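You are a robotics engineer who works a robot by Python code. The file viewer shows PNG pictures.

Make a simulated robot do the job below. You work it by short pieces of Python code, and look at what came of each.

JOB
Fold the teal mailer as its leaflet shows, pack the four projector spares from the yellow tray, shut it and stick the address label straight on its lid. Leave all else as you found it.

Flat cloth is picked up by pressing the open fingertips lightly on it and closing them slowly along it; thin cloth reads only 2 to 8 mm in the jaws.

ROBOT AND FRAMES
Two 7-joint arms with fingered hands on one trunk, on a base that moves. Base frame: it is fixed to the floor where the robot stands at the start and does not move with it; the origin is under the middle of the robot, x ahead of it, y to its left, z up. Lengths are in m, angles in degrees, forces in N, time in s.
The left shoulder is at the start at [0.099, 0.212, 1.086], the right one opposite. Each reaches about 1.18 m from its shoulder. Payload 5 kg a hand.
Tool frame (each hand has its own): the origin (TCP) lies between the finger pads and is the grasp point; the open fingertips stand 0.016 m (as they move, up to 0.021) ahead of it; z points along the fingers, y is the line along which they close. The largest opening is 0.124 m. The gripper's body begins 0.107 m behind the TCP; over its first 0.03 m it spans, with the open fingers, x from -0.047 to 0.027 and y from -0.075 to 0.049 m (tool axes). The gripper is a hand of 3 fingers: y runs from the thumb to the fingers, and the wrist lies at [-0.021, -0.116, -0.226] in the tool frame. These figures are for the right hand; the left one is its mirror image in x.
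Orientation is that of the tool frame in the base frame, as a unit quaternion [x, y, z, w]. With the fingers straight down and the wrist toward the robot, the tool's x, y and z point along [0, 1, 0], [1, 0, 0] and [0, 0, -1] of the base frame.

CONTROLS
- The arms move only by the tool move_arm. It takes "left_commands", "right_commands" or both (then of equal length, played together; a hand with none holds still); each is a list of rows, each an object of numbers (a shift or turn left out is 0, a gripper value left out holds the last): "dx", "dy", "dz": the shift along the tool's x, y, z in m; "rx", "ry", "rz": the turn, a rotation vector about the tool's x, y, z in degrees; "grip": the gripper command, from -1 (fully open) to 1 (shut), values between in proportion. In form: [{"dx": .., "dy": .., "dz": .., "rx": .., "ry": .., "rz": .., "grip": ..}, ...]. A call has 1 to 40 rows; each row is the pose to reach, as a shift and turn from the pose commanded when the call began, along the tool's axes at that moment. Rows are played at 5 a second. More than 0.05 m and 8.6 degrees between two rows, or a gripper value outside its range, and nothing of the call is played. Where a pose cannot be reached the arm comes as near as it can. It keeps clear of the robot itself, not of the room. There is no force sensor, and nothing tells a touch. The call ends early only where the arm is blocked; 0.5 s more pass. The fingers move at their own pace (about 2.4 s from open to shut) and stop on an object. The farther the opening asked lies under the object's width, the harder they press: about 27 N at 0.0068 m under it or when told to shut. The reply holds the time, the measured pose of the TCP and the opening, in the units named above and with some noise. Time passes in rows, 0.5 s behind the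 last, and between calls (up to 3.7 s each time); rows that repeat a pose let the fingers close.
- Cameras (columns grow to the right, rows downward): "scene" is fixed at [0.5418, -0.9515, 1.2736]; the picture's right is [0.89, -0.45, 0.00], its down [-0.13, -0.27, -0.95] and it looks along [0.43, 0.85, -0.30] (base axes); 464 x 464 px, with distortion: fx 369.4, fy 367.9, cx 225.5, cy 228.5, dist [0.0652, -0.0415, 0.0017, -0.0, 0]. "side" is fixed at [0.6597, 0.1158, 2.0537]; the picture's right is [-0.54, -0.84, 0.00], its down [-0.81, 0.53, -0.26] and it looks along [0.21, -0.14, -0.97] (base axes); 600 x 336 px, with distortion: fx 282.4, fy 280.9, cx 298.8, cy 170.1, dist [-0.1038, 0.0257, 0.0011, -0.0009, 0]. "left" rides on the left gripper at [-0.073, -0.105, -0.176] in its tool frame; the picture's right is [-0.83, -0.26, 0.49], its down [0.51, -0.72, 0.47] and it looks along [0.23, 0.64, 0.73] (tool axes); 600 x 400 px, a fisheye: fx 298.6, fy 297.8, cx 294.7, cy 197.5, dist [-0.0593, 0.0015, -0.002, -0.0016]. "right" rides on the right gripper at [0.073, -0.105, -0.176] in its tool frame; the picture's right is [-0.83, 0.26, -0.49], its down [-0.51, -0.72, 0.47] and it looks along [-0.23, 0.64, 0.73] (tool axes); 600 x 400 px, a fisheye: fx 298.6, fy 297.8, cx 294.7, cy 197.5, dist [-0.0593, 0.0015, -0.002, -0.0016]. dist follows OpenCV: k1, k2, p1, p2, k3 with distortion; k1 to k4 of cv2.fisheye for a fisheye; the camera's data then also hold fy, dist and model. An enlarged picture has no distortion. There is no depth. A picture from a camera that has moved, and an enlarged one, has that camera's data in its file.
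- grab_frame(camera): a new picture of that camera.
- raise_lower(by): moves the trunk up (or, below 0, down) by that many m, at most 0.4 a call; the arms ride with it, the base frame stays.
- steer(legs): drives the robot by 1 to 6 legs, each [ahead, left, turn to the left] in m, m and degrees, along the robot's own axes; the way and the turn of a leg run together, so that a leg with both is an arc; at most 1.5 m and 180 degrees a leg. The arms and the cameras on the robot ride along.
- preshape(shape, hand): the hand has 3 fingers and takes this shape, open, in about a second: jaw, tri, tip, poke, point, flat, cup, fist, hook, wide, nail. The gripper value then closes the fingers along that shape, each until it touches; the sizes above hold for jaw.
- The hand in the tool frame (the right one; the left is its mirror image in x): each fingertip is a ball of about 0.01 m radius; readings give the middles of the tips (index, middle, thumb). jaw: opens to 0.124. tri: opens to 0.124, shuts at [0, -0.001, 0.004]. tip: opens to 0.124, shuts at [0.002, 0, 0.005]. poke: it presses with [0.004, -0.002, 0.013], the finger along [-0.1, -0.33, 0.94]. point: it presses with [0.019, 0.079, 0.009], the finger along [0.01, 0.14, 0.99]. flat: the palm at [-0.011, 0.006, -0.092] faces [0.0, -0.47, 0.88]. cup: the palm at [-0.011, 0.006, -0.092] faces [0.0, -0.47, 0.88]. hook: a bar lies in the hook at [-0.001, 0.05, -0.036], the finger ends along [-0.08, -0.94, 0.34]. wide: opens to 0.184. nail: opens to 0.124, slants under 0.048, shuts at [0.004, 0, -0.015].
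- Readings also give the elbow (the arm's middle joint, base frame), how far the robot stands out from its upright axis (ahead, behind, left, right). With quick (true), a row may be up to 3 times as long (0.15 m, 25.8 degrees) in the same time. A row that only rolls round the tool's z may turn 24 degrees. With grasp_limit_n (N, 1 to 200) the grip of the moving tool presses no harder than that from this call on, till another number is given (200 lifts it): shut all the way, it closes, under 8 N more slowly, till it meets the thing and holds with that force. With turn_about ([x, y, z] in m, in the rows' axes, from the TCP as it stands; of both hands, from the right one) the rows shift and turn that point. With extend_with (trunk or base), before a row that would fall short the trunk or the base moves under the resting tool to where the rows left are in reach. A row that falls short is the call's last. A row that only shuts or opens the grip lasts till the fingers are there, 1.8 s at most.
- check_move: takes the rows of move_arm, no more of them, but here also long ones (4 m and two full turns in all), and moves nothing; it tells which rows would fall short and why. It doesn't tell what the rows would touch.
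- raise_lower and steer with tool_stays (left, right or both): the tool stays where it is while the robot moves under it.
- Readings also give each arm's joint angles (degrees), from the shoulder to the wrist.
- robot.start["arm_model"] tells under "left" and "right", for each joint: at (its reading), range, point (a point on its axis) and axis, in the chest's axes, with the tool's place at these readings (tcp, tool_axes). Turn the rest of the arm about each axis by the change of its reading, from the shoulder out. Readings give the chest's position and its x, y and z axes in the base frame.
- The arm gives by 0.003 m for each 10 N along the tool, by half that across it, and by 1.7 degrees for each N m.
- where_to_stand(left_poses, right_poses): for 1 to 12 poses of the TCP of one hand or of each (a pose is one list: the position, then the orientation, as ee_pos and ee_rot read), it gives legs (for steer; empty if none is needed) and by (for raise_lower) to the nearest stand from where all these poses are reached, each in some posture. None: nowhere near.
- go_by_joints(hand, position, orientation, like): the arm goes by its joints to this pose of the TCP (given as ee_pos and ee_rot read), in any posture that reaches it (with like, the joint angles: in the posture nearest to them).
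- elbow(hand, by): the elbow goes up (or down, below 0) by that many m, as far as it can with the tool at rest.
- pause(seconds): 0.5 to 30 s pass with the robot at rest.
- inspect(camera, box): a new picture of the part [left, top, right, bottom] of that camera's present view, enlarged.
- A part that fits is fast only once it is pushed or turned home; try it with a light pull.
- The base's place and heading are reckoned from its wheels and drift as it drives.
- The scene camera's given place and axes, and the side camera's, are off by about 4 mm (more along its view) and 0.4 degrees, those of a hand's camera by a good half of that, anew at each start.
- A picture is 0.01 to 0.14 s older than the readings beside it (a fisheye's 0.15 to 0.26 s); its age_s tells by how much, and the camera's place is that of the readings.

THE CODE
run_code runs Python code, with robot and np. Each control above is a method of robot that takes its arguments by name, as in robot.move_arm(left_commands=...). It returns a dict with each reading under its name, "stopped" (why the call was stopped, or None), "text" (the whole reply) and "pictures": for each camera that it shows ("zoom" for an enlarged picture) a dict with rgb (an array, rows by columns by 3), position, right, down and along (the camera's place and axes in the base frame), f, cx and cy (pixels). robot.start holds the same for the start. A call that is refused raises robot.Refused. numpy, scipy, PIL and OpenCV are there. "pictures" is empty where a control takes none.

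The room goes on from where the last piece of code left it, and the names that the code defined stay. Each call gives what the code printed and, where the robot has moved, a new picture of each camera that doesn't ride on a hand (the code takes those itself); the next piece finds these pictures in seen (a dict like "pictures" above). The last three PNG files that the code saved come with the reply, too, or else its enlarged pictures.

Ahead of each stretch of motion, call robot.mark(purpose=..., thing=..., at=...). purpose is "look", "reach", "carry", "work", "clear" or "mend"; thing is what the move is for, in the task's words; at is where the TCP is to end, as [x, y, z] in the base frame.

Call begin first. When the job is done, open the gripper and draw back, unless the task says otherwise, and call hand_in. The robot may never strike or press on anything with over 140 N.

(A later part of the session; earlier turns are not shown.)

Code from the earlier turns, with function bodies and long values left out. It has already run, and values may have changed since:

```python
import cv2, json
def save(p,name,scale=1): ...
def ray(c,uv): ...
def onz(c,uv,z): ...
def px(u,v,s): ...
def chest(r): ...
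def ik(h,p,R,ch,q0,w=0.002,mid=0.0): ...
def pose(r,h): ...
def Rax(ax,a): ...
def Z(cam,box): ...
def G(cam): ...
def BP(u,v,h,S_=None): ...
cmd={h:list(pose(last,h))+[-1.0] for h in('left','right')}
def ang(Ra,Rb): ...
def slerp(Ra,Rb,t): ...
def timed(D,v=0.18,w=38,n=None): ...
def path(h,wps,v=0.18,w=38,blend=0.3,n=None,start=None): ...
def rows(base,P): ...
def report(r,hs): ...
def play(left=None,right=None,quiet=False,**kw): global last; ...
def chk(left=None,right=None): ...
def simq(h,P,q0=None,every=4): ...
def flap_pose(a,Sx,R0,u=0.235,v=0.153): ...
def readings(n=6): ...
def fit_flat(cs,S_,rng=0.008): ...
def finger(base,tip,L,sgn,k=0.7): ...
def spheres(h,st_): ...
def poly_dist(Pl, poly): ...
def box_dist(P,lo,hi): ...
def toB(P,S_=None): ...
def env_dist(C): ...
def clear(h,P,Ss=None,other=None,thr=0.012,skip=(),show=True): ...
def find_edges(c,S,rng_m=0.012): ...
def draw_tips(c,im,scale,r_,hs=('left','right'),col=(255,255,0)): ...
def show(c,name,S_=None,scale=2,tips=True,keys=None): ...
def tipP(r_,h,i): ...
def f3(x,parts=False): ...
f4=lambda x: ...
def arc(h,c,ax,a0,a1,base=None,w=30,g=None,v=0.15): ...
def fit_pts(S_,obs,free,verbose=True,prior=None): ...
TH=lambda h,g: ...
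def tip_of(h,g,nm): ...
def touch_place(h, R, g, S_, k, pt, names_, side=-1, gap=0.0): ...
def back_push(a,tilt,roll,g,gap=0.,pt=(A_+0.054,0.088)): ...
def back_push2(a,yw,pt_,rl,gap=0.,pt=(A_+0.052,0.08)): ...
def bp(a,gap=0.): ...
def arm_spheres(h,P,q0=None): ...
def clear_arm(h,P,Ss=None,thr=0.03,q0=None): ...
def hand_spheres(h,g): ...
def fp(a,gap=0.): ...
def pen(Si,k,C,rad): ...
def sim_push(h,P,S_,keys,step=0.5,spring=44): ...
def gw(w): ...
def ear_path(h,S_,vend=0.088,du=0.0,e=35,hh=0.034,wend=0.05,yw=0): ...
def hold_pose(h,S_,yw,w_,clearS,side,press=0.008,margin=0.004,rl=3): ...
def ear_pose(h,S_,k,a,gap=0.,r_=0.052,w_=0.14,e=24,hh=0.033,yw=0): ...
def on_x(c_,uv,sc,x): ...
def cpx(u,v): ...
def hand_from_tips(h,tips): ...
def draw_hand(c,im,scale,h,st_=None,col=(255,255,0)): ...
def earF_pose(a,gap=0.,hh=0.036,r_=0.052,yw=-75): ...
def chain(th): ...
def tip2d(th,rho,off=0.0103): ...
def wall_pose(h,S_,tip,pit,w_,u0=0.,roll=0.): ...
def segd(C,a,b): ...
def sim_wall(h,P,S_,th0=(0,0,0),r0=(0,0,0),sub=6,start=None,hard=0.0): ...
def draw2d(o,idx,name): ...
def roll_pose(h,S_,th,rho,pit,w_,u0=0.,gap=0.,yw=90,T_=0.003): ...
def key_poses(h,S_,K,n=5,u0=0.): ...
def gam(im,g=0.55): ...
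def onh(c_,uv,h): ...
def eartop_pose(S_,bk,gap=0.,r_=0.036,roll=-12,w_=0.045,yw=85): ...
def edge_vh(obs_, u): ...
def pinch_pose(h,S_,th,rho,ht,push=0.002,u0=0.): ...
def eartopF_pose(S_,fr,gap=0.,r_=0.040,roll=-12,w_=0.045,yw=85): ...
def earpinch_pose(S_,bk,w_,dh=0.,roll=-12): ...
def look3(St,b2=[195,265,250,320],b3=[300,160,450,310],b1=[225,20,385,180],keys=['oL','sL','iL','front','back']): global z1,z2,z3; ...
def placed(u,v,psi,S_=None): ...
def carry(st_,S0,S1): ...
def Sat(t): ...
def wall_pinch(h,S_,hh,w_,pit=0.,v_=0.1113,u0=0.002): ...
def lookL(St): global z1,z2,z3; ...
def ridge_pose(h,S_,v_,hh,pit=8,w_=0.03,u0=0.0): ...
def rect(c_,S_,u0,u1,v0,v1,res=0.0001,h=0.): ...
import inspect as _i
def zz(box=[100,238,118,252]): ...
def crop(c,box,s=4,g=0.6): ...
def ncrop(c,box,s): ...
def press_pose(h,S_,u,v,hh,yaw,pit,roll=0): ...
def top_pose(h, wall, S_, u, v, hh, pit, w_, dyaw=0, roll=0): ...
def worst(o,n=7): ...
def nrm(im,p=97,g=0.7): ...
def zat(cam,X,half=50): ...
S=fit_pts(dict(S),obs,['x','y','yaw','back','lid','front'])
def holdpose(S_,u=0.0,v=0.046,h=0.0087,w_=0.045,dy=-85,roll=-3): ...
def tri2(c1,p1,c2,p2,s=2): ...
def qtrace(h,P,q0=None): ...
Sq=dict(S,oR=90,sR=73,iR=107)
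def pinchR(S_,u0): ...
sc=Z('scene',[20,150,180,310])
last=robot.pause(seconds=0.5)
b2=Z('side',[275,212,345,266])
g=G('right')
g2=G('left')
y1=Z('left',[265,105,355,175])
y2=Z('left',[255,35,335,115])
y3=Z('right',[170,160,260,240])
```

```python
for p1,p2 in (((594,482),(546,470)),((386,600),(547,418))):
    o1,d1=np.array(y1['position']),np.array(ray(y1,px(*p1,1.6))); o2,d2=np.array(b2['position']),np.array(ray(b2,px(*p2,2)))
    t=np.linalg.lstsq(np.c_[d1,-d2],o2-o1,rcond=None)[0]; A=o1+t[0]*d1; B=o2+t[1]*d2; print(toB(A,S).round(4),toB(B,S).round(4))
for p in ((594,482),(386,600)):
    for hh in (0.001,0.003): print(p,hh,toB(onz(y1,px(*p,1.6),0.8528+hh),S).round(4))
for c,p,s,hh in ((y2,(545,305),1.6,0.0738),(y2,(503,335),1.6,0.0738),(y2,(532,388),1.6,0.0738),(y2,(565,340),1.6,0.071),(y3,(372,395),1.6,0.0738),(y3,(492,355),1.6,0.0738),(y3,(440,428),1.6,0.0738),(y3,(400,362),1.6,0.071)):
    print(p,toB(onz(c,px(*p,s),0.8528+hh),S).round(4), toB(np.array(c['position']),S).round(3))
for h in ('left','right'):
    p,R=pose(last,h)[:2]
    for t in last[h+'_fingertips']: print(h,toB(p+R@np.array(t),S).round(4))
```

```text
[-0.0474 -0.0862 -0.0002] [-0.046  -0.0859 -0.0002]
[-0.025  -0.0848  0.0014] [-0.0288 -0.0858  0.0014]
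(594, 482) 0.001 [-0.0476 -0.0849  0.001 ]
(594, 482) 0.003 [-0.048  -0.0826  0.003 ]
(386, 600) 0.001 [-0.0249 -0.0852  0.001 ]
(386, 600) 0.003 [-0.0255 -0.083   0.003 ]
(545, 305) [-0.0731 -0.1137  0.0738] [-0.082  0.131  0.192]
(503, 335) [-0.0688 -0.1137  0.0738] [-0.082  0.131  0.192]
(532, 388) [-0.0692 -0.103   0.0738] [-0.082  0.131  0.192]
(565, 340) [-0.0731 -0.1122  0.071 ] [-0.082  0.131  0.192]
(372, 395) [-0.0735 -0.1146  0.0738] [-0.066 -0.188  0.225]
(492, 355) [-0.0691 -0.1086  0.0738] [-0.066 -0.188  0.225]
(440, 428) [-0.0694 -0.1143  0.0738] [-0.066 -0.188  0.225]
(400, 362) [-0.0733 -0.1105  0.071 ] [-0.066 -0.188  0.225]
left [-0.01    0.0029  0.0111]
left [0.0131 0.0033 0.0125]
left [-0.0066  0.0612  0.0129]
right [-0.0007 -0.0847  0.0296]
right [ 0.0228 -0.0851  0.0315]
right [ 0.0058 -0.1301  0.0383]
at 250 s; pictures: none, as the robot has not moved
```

```python
Lc=cmd['left']; Rc=cmd['right']
vv=BP(0,1,0,S)-BP(0,0,0,S); uu=BP(1,0,0,S)-BP(0,0,0,S); zz_=np.array([0,0,1.])
hovL=(BP(-0.01,0.05,0.118,S),Lc[1],gw(0.03))
PL=path('left',[(Lc[0]+zz_*0.02+vv*0.004,Lc[1],Lc[2]),(Lc[0]+zz_*0.07+vv*0.010,Lc[1],gw(0.034)),hovL],v=0.1)
piv=Rc[0]+Rc[1]@np.array([0,-0.018,0.003])
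def about(st,piv,axis,deg,shift=0,g=None):
    Rr=Rax(axis,deg) if False else cv2.Rodrigues(np.array(axis,float)*np.radians(deg))[0]
    return (piv+Rr@(st[0]-piv)+shift,Rr@st[1],st[2] if g is None else g)
PR=[(Rc[0],Rc[1],1.0)]*3+[about(Rc,piv,uu,d,0,1.0) for d in (1.5,3.5,5.5,7.5,9,9)]
print(len(PL),PR[-1][1][:,2].round(2),toB(PR[-1][0],S).round(4))
print(worst(clear('left',PL,Sq,other=PR,thr=0.03,skip=('base','table'),show=False)))
robot.mark(purpose='work',thing='right inner side panel of the mailer',at=[float(x) for x in PR[-1][0]])
play(left=PL,right=PR)
```

```text
8 [ 0.02  0.02 -1.  ] [ 0.0063 -0.1099  0.0402]
sL/th1 11@0, iL/th1 11@0, iL/th2 13@2, sL/th2 13@2, oL/th1 17@0, eFL/th2 18@1, oL/th2 19@2
t 252.3 rows 9
left pos [0.7271 0.1896 0.9718] err mm [-0.  -0.6  1. ] deg [-0.3 -0.  -0.1] w 0.0289 q [71.8, 20.4, -45.5, 102.3, 86.9, -98.5, -52.4] 
   tips [[-0.0079, 0.0241, 0.0046], [0.0149, 0.0246, 0.0037], [-0.0002, -0.0259, 0.0046]]
right pos [0.6482 0.0495 0.8929] err mm [-0.1 -0.6 -0.1] deg [ 0.2 -0.   0.1] w 0.0194 q [116.5, 72.1, -119.8, 132.4, 62.6, -31.8, 14.5] 
   tips [[0.008, 0.0193, 0.0054], [-0.0165, 0.0198, 0.0054], [-0.0002, -0.0178, 0.0031]]
at 252 s; pictures: scene, side
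```

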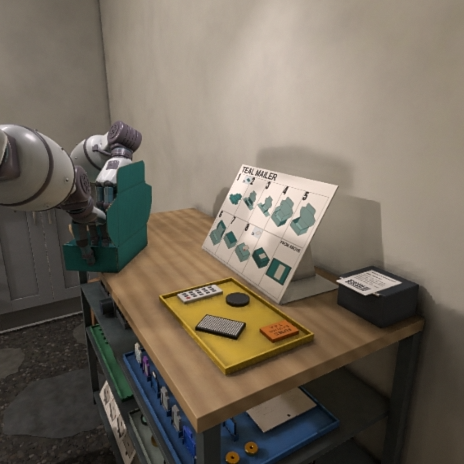

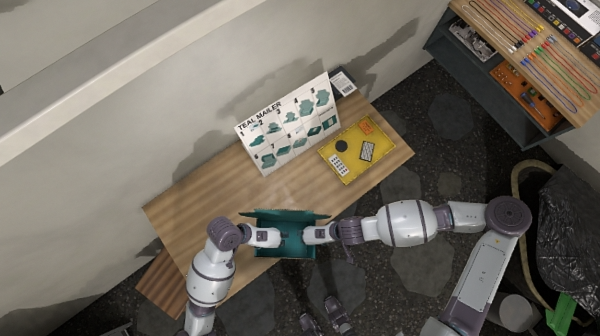

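```python
b2=Z('side',[245,205,345,266]); save(cv2.resize(nrm(b2['rgb'],85),None,fx=2,fy=2,interpolation=cv2.INTER_CUBIC),'b.png')
y1=zat('left',BP(-0.035,-0.105,0.025,S),50); save(cv2.resize(nrm(y1['rgb'],85),None,fx=2,fy=2,interpolation=cv2.INTER_CUBIC),'z1.png')
```

```text
at 253 s; pictures: b.png, z1.png
```

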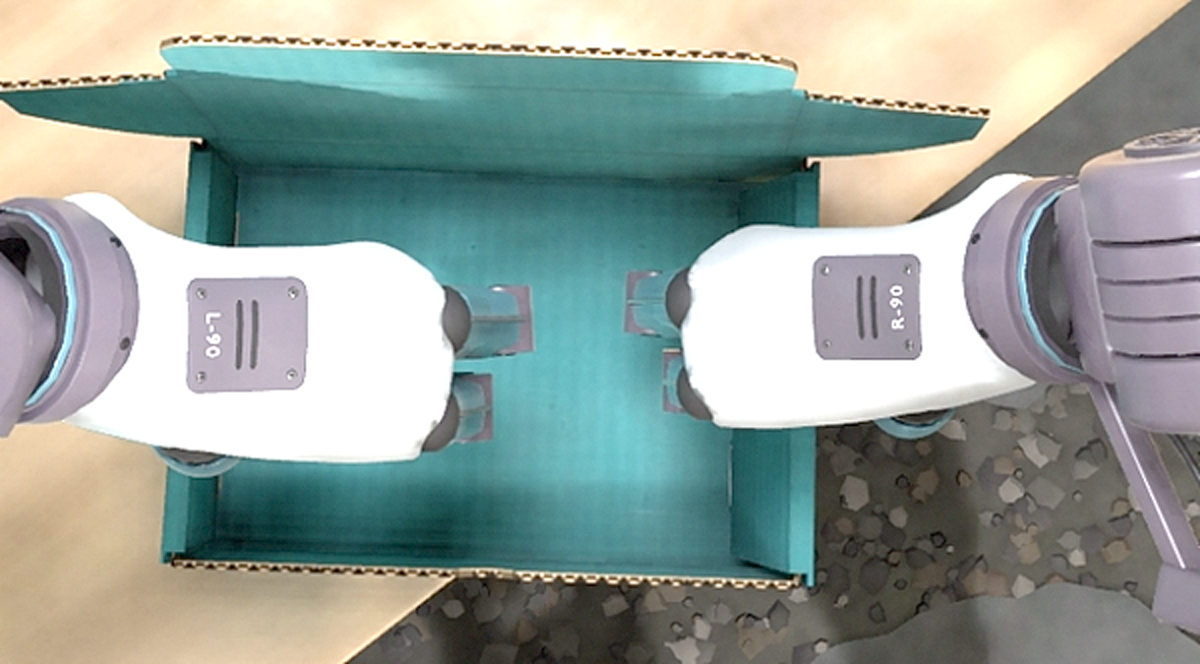

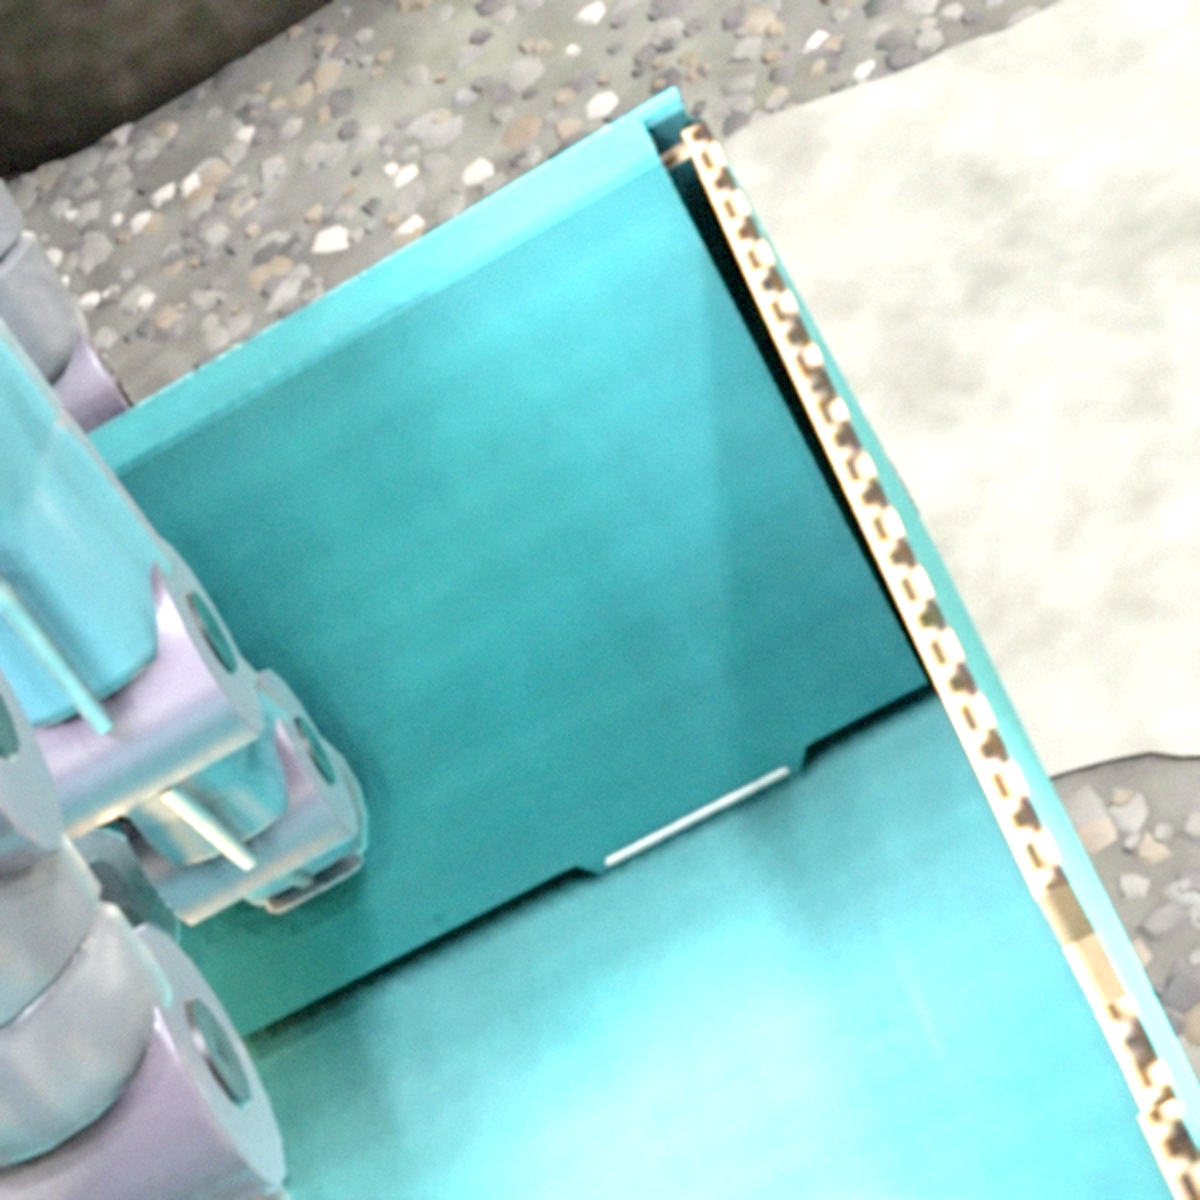

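```python
y1=zat('left',BP(-0.035,-0.105,0.025,S),50); save(cv2.resize(nrm(y1['rgb'],85),None,fx=2,fy=2,interpolation=cv2.INTER_CUBIC),'z1.png')
y3=zat('right',BP(-0.03,-0.115,0.05,S),70); save(cv2.resize(nrm(y3['rgb'],85),None,fx=2,fy=2,interpolation=cv2.INTER_CUBIC),'z2.png')
for h in ('right',):
    p,R=pose(last,h)[:2]
    for t in last[h+'_fingertips']: print(h,toB(p+R@np.array(t),S).round(4))
for p in ((787,771),(607,861)): print(p,toB(onz(y1,px(*p,2),0.8528+0.001),S).round(4))
for p,hh in (((676,88),0.0738),((700,130),0.071),((663,165),0.0725)): print(p,toB(onz(y1,px(*p,2),0.8528+hh),S).round(4))
```

```text
right [-0.0015 -0.0911  0.0354]
right [ 0.023  -0.0905  0.0353]
right [ 0.0067 -0.1282  0.0364]
(787, 771) [-0.047  -0.0933  0.001 ]
(607, 861) [-0.0244 -0.0938  0.001 ]
(676, 88) [-0.0728 -0.1168  0.0738]
(700, 130) [-0.073  -0.1128  0.071 ]
(663, 165) [-0.0685 -0.1093  0.0725]
at 255 s; pictures: z1.png, z2.png
```

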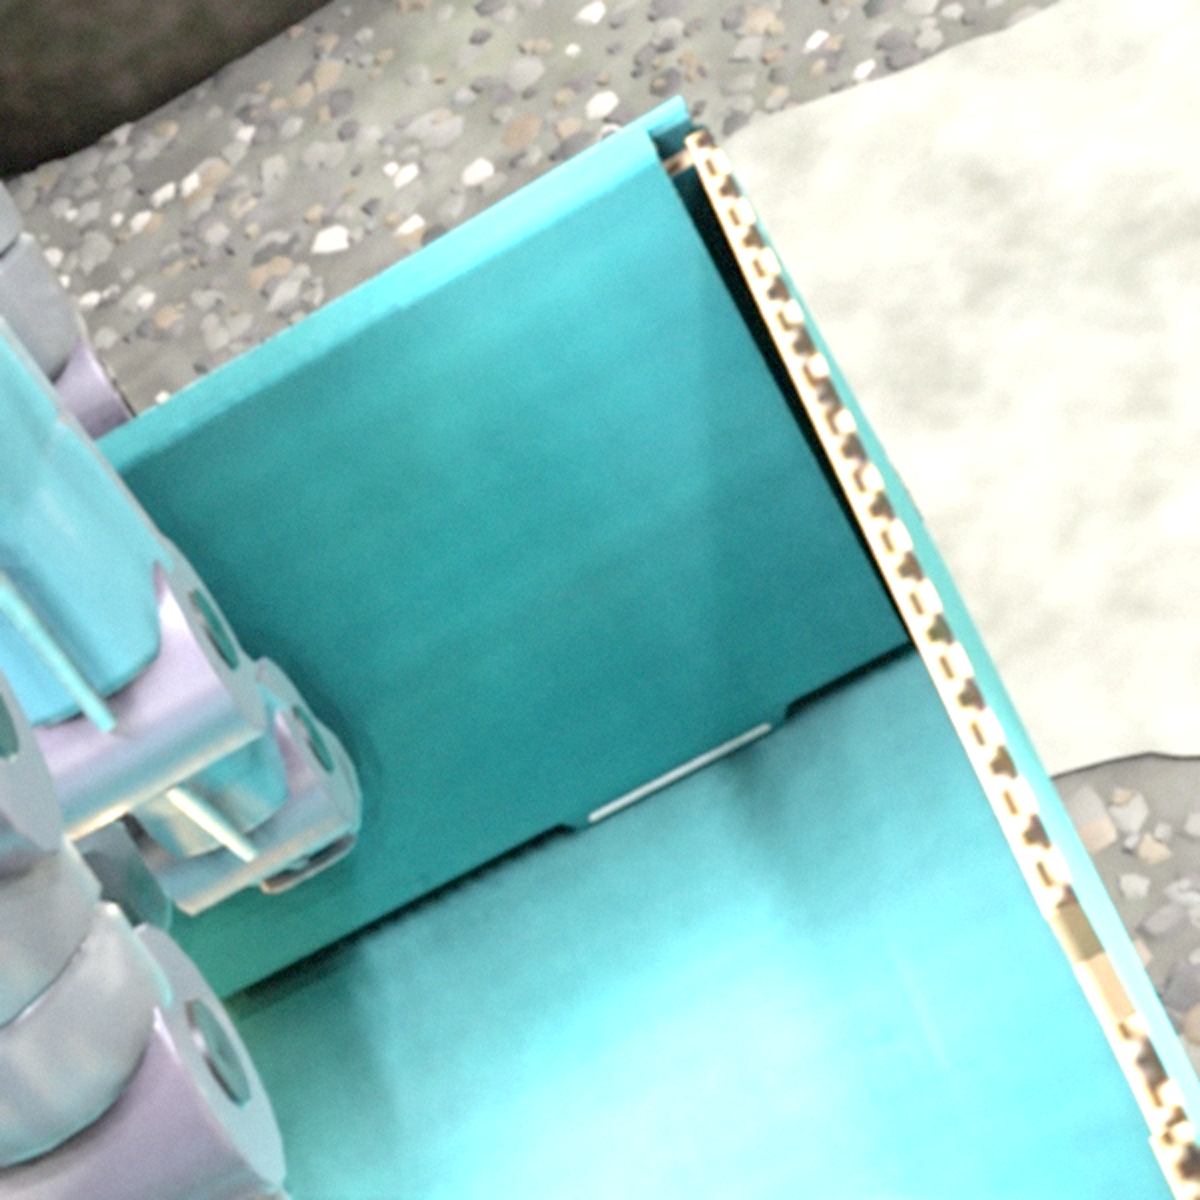

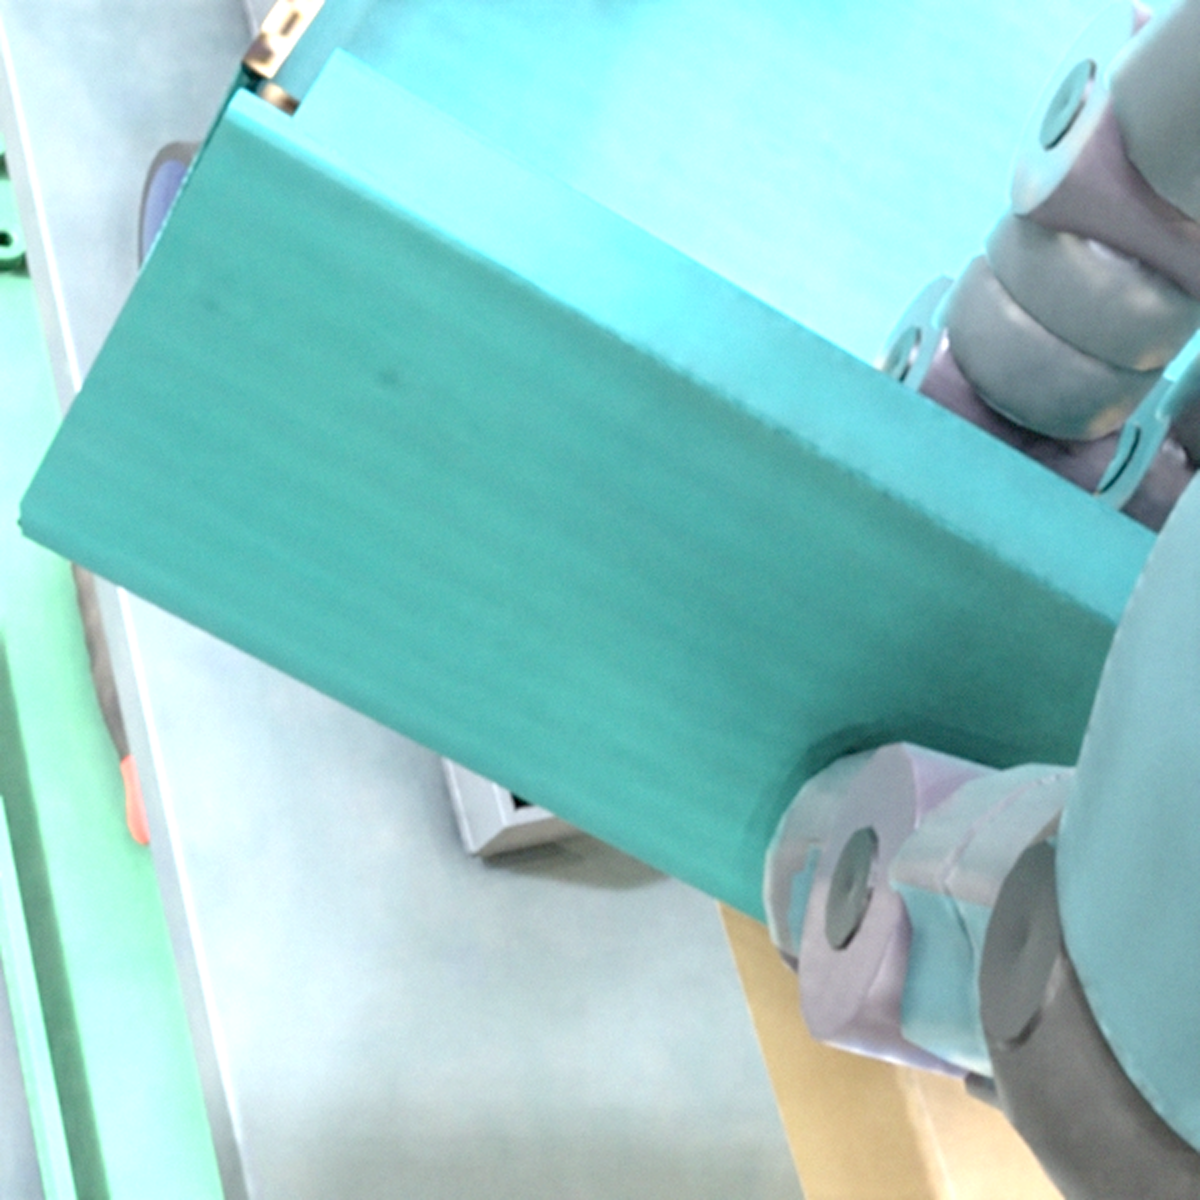

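```python
y1=zat('left',BP(-0.035,-0.105,0.025,S),50); save(cv2.resize(nrm(y1['rgb'],85),None,fx=2,fy=2,interpolation=cv2.INTER_CUBIC),'z1.png')
```

```text
at 255 s; pictures: z1.png
```

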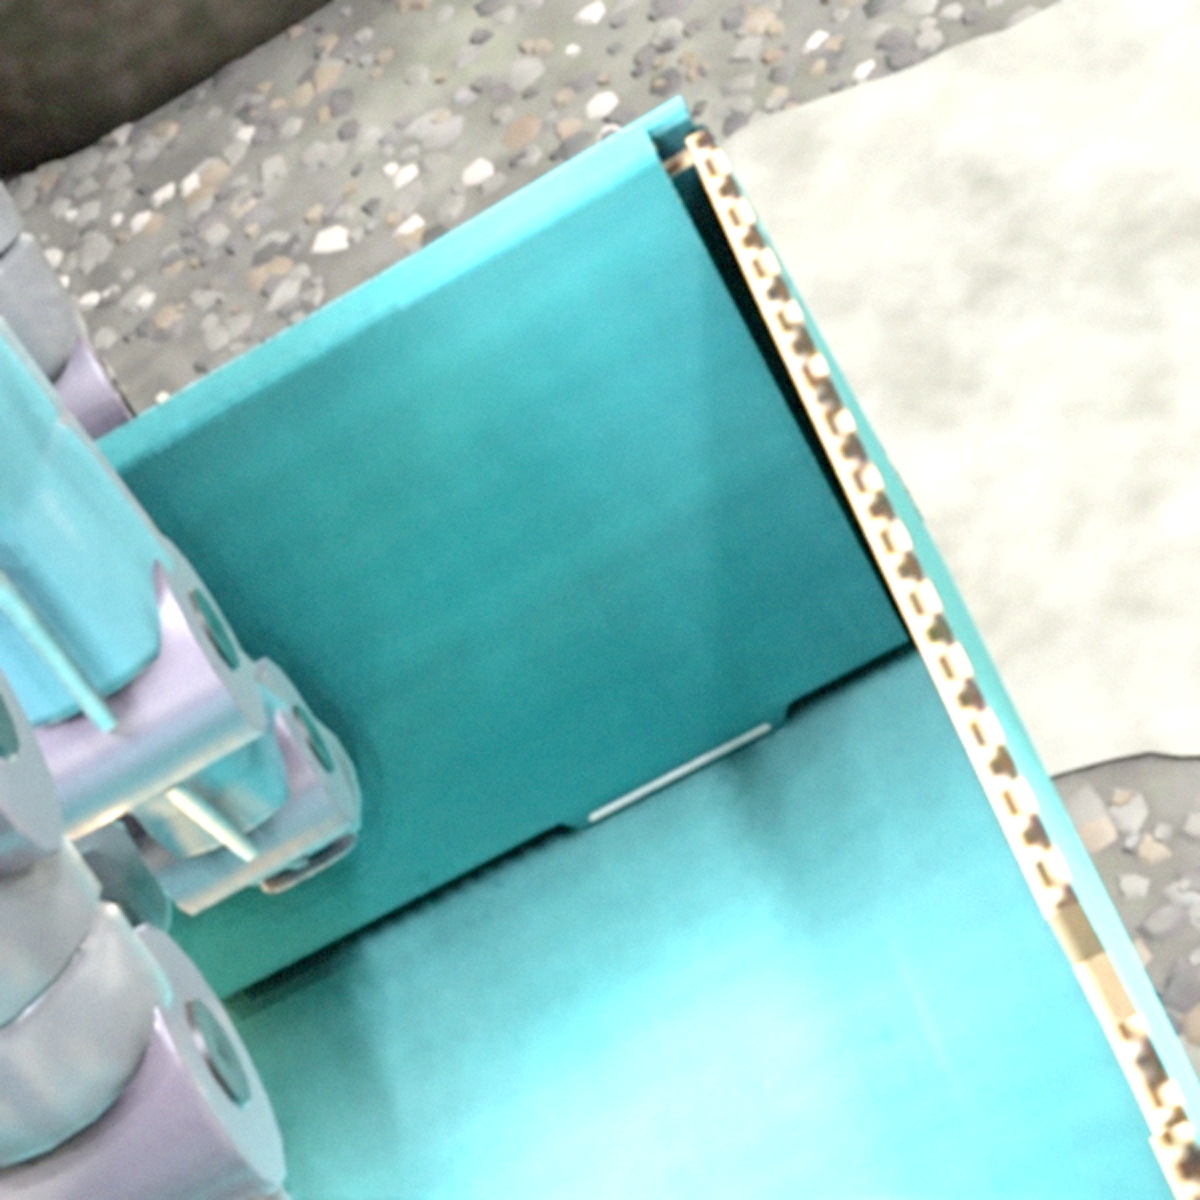

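```python
for p in ((768,727),(590,818)): print(p,toB(onz(y1,px(*p,2),0.8528+0.001),S).round(4))
for p,hh in (((680,97),0.0738),((703,137),0.071)): print(p,toB(onz(y1,px(*p,2),0.8528+hh),S).round(4))
Rc=list(cmd['right'])
low=(Rc[0]+np.array([0,0,-0.0215])+vv*0.002,Rc[1],gw(0.027))
C,rad,nm=spheres('right',low); print([toB(C[nm.index(k)],S).round(4) for k in ('idxT','midT','thT')])
print(worst(clear('right',[low,(low[0],low[1],gw(0.008))],dict(S,oR=90,sR=85,iR=88),thr=0.02,show=False),14))
```

```text
(768, 727) [-0.047  -0.1003  0.001 ]
(590, 818) [-0.0242 -0.1007  0.001 ]
(680, 97) [-0.0728 -0.1153  0.0738]
(703, 137) [-0.0729 -0.1116  0.071 ]
[array([-0.0022, -0.0847,  0.0149]), array([ 0.0223, -0.0847,  0.0149]), array([ 0.0063, -0.1319,  0.0148])]
iR/idxT -4@1, iR/midT -4@1, oR/thT -3@1, eBR/thT -1@1, eFR/thT 2@1, iR/idx3 2@1, iR/mid3 4@1, oR/th3 5@1, base/idxT 5@1, base/midT 5@1, base/thT 7@1, iR/idx2 7@1, eBR/th3 7@1, table/midT 7@1
at 255 s; pictures: none, as the robot has not moved
```

```python
low=(Rc[0]+np.array([0,0,-0.022]),Rc[1],gw(0.028))
robot.mark(purpose='work',thing='right side wall tabs of the mailer',at=[float(x) for x in low[0]])
P=[(Rc[0],Rc[1],gw(0.028))]+[(Rc[0]+(low[0]-Rc[0])*s,Rc[1],gw(0.028)) for s in (0.25,0.65,0.92,1.0)]+[(low[0],low[1],1.0)]
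play(right=P,grasp_limit_n=200)
```

```text
t 259.7 rows 6
right pos [0.6474 0.0497 0.8713] err mm [-0.9 -0.4  0.3] deg [0.4 0.  0.1] w 0.009 q [117.4, 71.0, -122.7, 131.6, 59.6, -29.7, 16.7] 
   tips [[0.0068, 0.012, 0.0042], [-0.016, 0.0123, 0.0044], [-0.0001, -0.0116, 0.0023]]
at 260 s; pictures: scene, side
```

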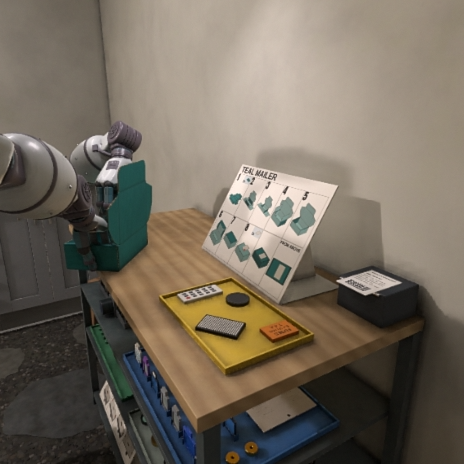

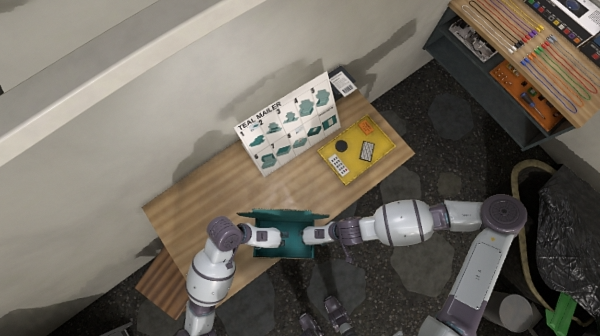

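```python
y1=zat('left',BP(-0.035,-0.105,0.025,S),50); save(cv2.resize(nrm(y1['rgb'],85),None,fx=2,fy=2,interpolation=cv2.INTER_CUBIC),'z1.png')
```

```text
at 260 s; pictures: z1.png
```

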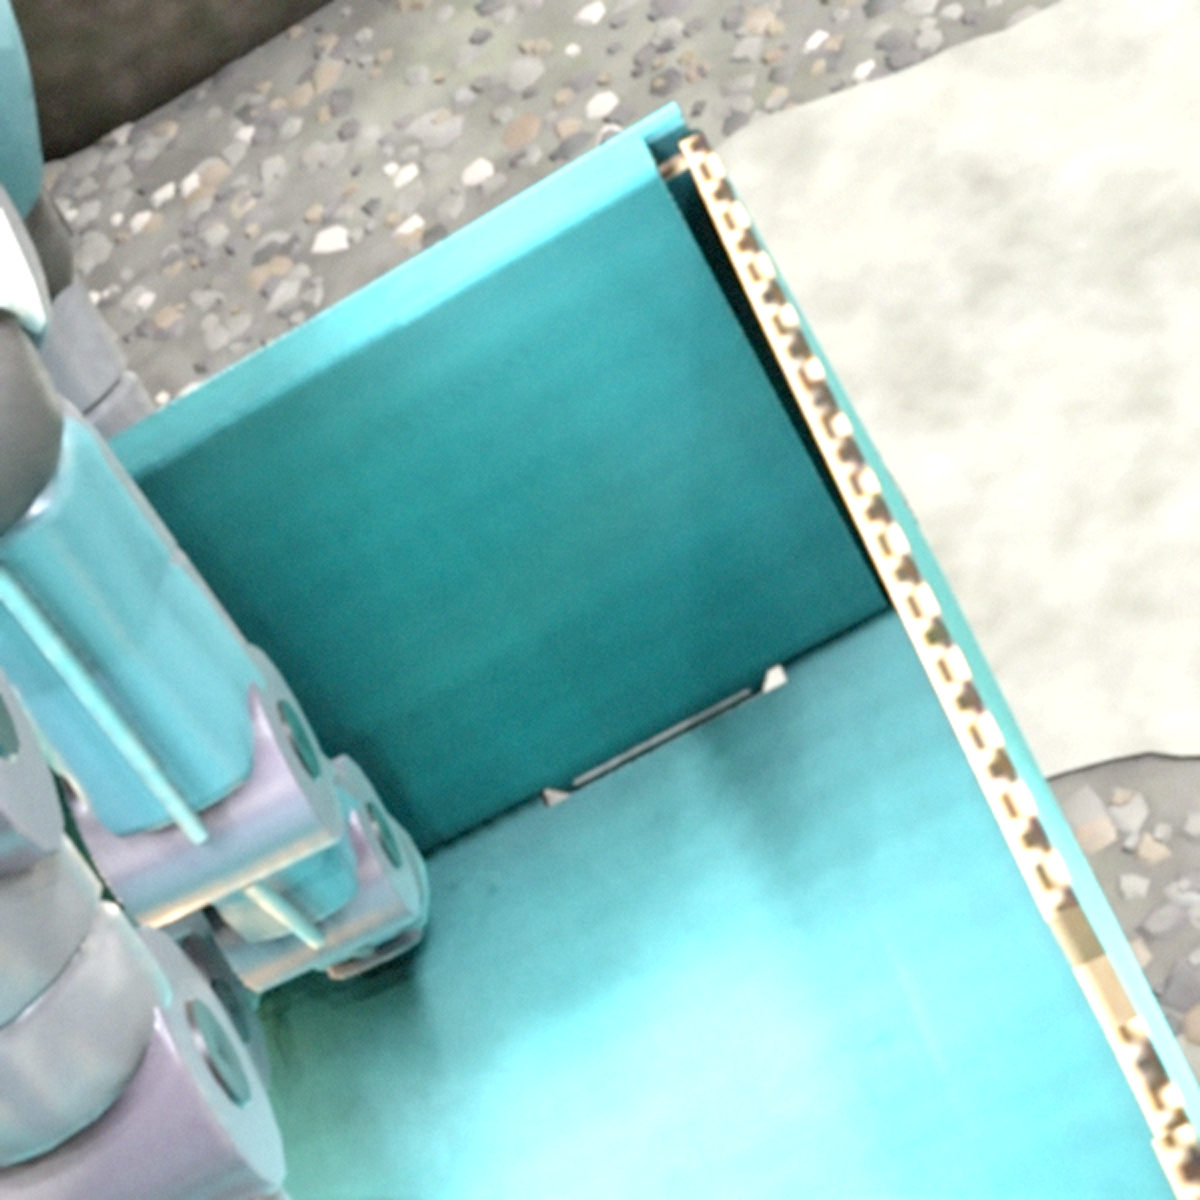

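```python
S.update(oR=90,sR=90,iR=90)
sd=Z('side',[225,180,365,310]); sc=Z('scene',[20,150,180,310])
show(sd,'sd.png',S,2,keys=['base','front','lid','fL','fR','tuck']); show(sc,'sc.png',S,2,keys=['base','front','lid','fL','fR','tuck'])
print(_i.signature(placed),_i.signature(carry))
S1=placed(0.01,-0.15,0); print(S1)
def Rside(h,S_,a,dn=10):
    # hand beside a lid flap: z inward, turned toward the back by a, dipped by dn
    sg=1 if h=='left' else -1
    U=BP(1,0,0,S_)-BP(0,0,0,S_); V=(BP(0,1,0,S_)-BP(0,0,0,S_))*sg; a=np.radians(a); d=np.radians(dn)
    y=np.cos(a)*U+np.sin(a)*V; z=(np.sin(a)*U-np.cos(a)*V)*np.cos(d)-np.array([0,0,1.])*np.sin(d)
    return np.c_[np.cross(y,z),y,z]
waitL=(BP(0.02,0.235,0.175,S1),Rside('left',S1,40,8),gw(0.03))
q,e,er,pts=ik('left',waitL[0],waitL[1],chest(last),np.array([30,20,-20,100,0,0,0.]),w=0.004); print(q.round(0),e,pts[3].round(2))
```

```text
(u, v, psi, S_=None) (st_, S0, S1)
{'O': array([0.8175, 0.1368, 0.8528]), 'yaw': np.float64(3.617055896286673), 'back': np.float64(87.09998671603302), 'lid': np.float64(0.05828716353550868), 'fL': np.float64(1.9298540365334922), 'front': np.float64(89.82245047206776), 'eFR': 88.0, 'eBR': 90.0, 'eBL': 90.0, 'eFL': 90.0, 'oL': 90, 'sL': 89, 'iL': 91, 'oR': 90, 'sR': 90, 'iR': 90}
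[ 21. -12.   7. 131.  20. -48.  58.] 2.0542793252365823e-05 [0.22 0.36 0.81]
at 260 s; pictures: sd.png, sc.png
```

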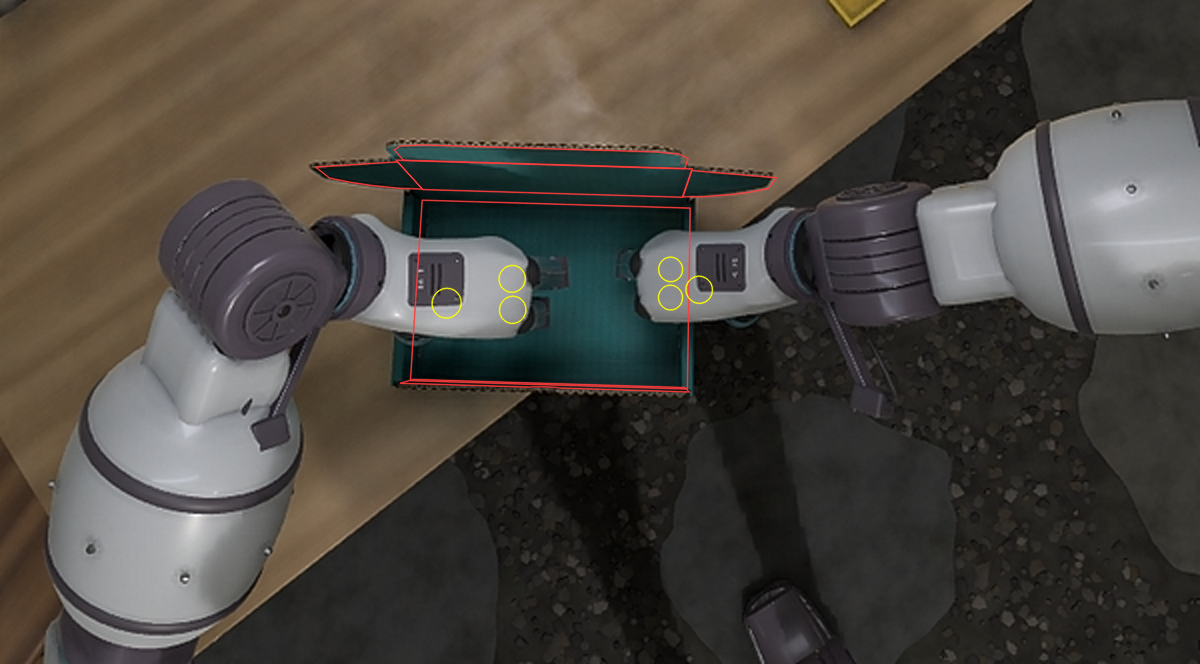

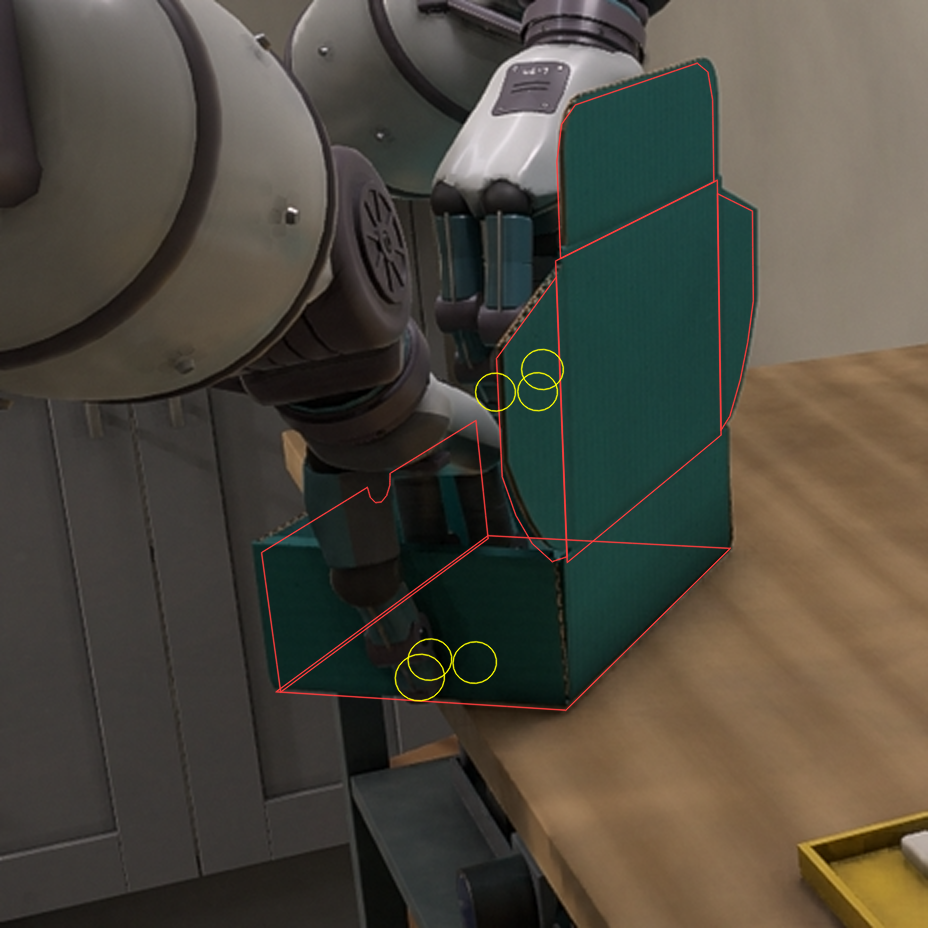

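```python
Rc=tuple(cmd['right']); endR=carry(Rc,S,S1); endR=(endR[0]+np.array([0,0,-0.0035]),endR[1],1.0)
midR=((Rc[0]+endR[0])/2+np.array([0,0,0.002]),slerp(Rc[1],endR[1],0.5),1.0)
PR=path('right',[midR,endR],v=0.11,w=22)
Lc=tuple(cmd['left']); print(ang(Lc[1],waitL[1]))
PL=path('left',[(BP(-0.05,0.12,0.17,S),slerp(Lc[1],waitL[1],0.3),gw(0.03)),waitL],v=0.16,w=38)
PR=[Rc]*2+PR; n=max(len(PR),len(PL)); PRx=PR+[PR[-1]]*(n-len(PR)); PLx=PL+[PL[-1]]*(n-len(PL))
def moved(S0,st0,st):
    Rr=st[1]@st0[1].T; O=st[0]+Rr@(S0['O']-st0[0]); O[2]=0.8528
    return dict(S0,O=O,yaw=S0['yaw']+np.degrees(np.arctan2(Rr[1,0],Rr[0,0])))
Ss=[moved(S,Rc,st) for st in PRx]
print(len(PR),len(PL),worst(clear('left',PLx,Ss,other=PRx,thr=0.05,show=False),8))
print(worst(clear('right',PRx,None,thr=0.05,show=False),8))
clear_arm('left',PLx,Ss[-1]); clear_arm('right',PRx[-1:],Ss[-1])
Q,E=qtrace('left',PL); print(Q[::3].round(0),E.max()); Q,E=qtrace('right',PR); print(Q[::3].round(0),E.max())
chk(left=PL,right=PR)
```

```text
167.1995155832425
13 24 iL/thT 41@0, sL/thT 41@0, oL/thT 44@1, iL/th3 47@0, sL/th3 47@0, eFL/thT 50@1, oL/th3 50@0
table/thT 3@12, table/midT 3@12, table/idxT 3@12, table/mid3 10@12, table/idx3 10@12, table/th3 14@12, table/mid2 15@12, table/idx2 16@12
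left arm: 
right arm: 
[[ 71.  21. -44. 103.  88. -98. -50.]
 [ 63.  26. -33. 106.  94. -89. -41.]
 [ 54.  30. -22. 110.  97. -78. -31.]
 [ 44.  30. -14. 113.  96. -66. -21.]
 [ 34.  28.  -7. 117.  91. -54.  -9.]
 [ 26.  22.  -2. 121.  77. -44.  10.]
 [ 22.   8.   4. 126.  54. -44.  32.]
 [ 21. -11.   9. 130.  31. -49.  47.]] 4.53754691950183e-06
[[ 117.   71. -123.  132.   59.  -30.   18.]
 [ 120.   68. -124.  126.   75.  -27.   -0.]
 [ 116.   63. -118.  114.  105.  -32.  -37.]
 [ 111.   58. -110.  101.  120.  -44.  -62.]
 [ 109.   53. -106.   92.  126.  -52.  -74.]] 1.215125727000829e-05
every row is in reach
left fingertips at the last pose, as now bent (base frame): [[0.845, 0.385, 1.036], [0.842, 0.389, 1.014], [0.807, 0.352, 1.029]]
right fingertips at the last pose, as now bent (base frame): [[0.823, 0.038, 0.864], [0.846, 0.041, 0.864], [0.831, 0.016, 0.865]]
at 260 s; pictures: scene, side
```

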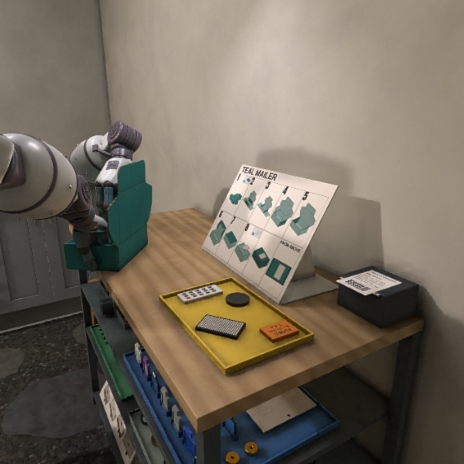

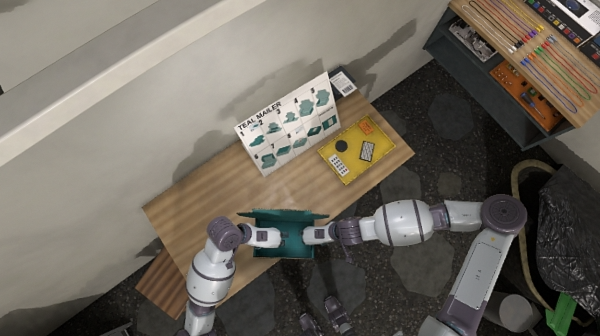

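```python
robot.mark(purpose='carry',thing='teal mailer',at=[float(x) for x in endR[0]])
midL=(BP(-0.05,0.13,0.17,S),slerp(Lc[1],waitL[1],0.35),gw(0.03))
PL1=path('left',[midL],v=0.16,w=36)
PR=[Rc]*2+path('right',[midR,endR],v=0.11,w=22)
print(worst(clear('left',PL1+[PL1[-1]]*(len(PR)-len(PL1)),[moved(S,Rc,st) for st in PR],other=PR,thr=0.05,show=False),5))
play(left=PL1,right=PR)
robot.mark(purpose='clear',thing='right side wall of the mailer',at=[float(x) for x in endR[0]])
play(right=[(endR[0],endR[1],gw(0.03))])
S=dict(S1)
```

```text
iL/thT 40@1, sL/thT 40@1, oL/thT 43@1, iL/th3 47@0, sL/th3 47@0
t 262.8 rows 13
left pos [0.7395 0.2803 1.0236] err mm [-1.   1.6  0.8] deg [-0.1 -0.3 -0.1] w 0.0289 q [49.2, 31.0, -18.6, 111.2, 98.0, -72.5, -27.4] 
   tips [[-0.0079, 0.0241, 0.0046], [0.0149, 0.0246, 0.0037], [-0.0002, -0.0259, 0.0046]]
right pos [0.83   0.0268 0.8674] err mm [-0.6 -0.7 -0.1] deg [ 0.4  0.2 -0.3] w 0.0093 q [108.6, 52.6, -106.8, 91.0, 127.0, -52.0, -74.6] 
   tips [[0.0076, 0.0117, 0.0041], [-0.0152, 0.0118, 0.003], [-0.0001, -0.0116, 0.0023]]
t 264.2 rows 1
right pos [0.8321 0.0258 0.8692] err mm [ 1.5 -1.7  1.7] deg [ 0.1 -0.2 -0.3] w 0.0306 q [108.7, 52.7, -106.8, 91.2, 126.7, -51.8, -74.6] 
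   tips [[0.0083, 0.0242, 0.0046], [-0.0154, 0.0239, 0.0042], [0.0006, -0.0263, 0.003]]
at 264 s; pictures: scene, side
```

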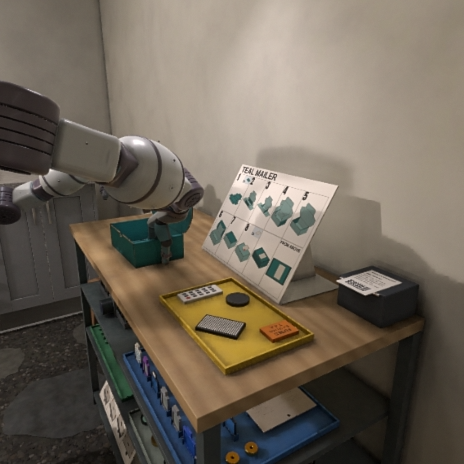

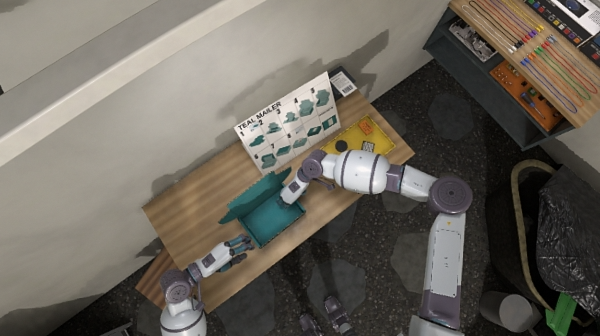

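```python
sd=Z('side',[225,160,365,260]); sc=Z('scene',[50,140,200,290])
show(sd,'sd.png',S,2,keys=['base','front','lid','fL','fR','tuck']); show(sc,'sc.png',S,2,keys=['base','front','lid','fL','fR','tuck'])
y1=zat('left',BP(-0.02,-0.105,0.025,S),50); save(cv2.resize(nrm(y1['rgb'],85),None,fx=1.5,fy=1.5,interpolation=cv2.INTER_CUBIC),'z1.png')
```

```text
at 264 s; pictures: sd.png, sc.png, z1.png
```

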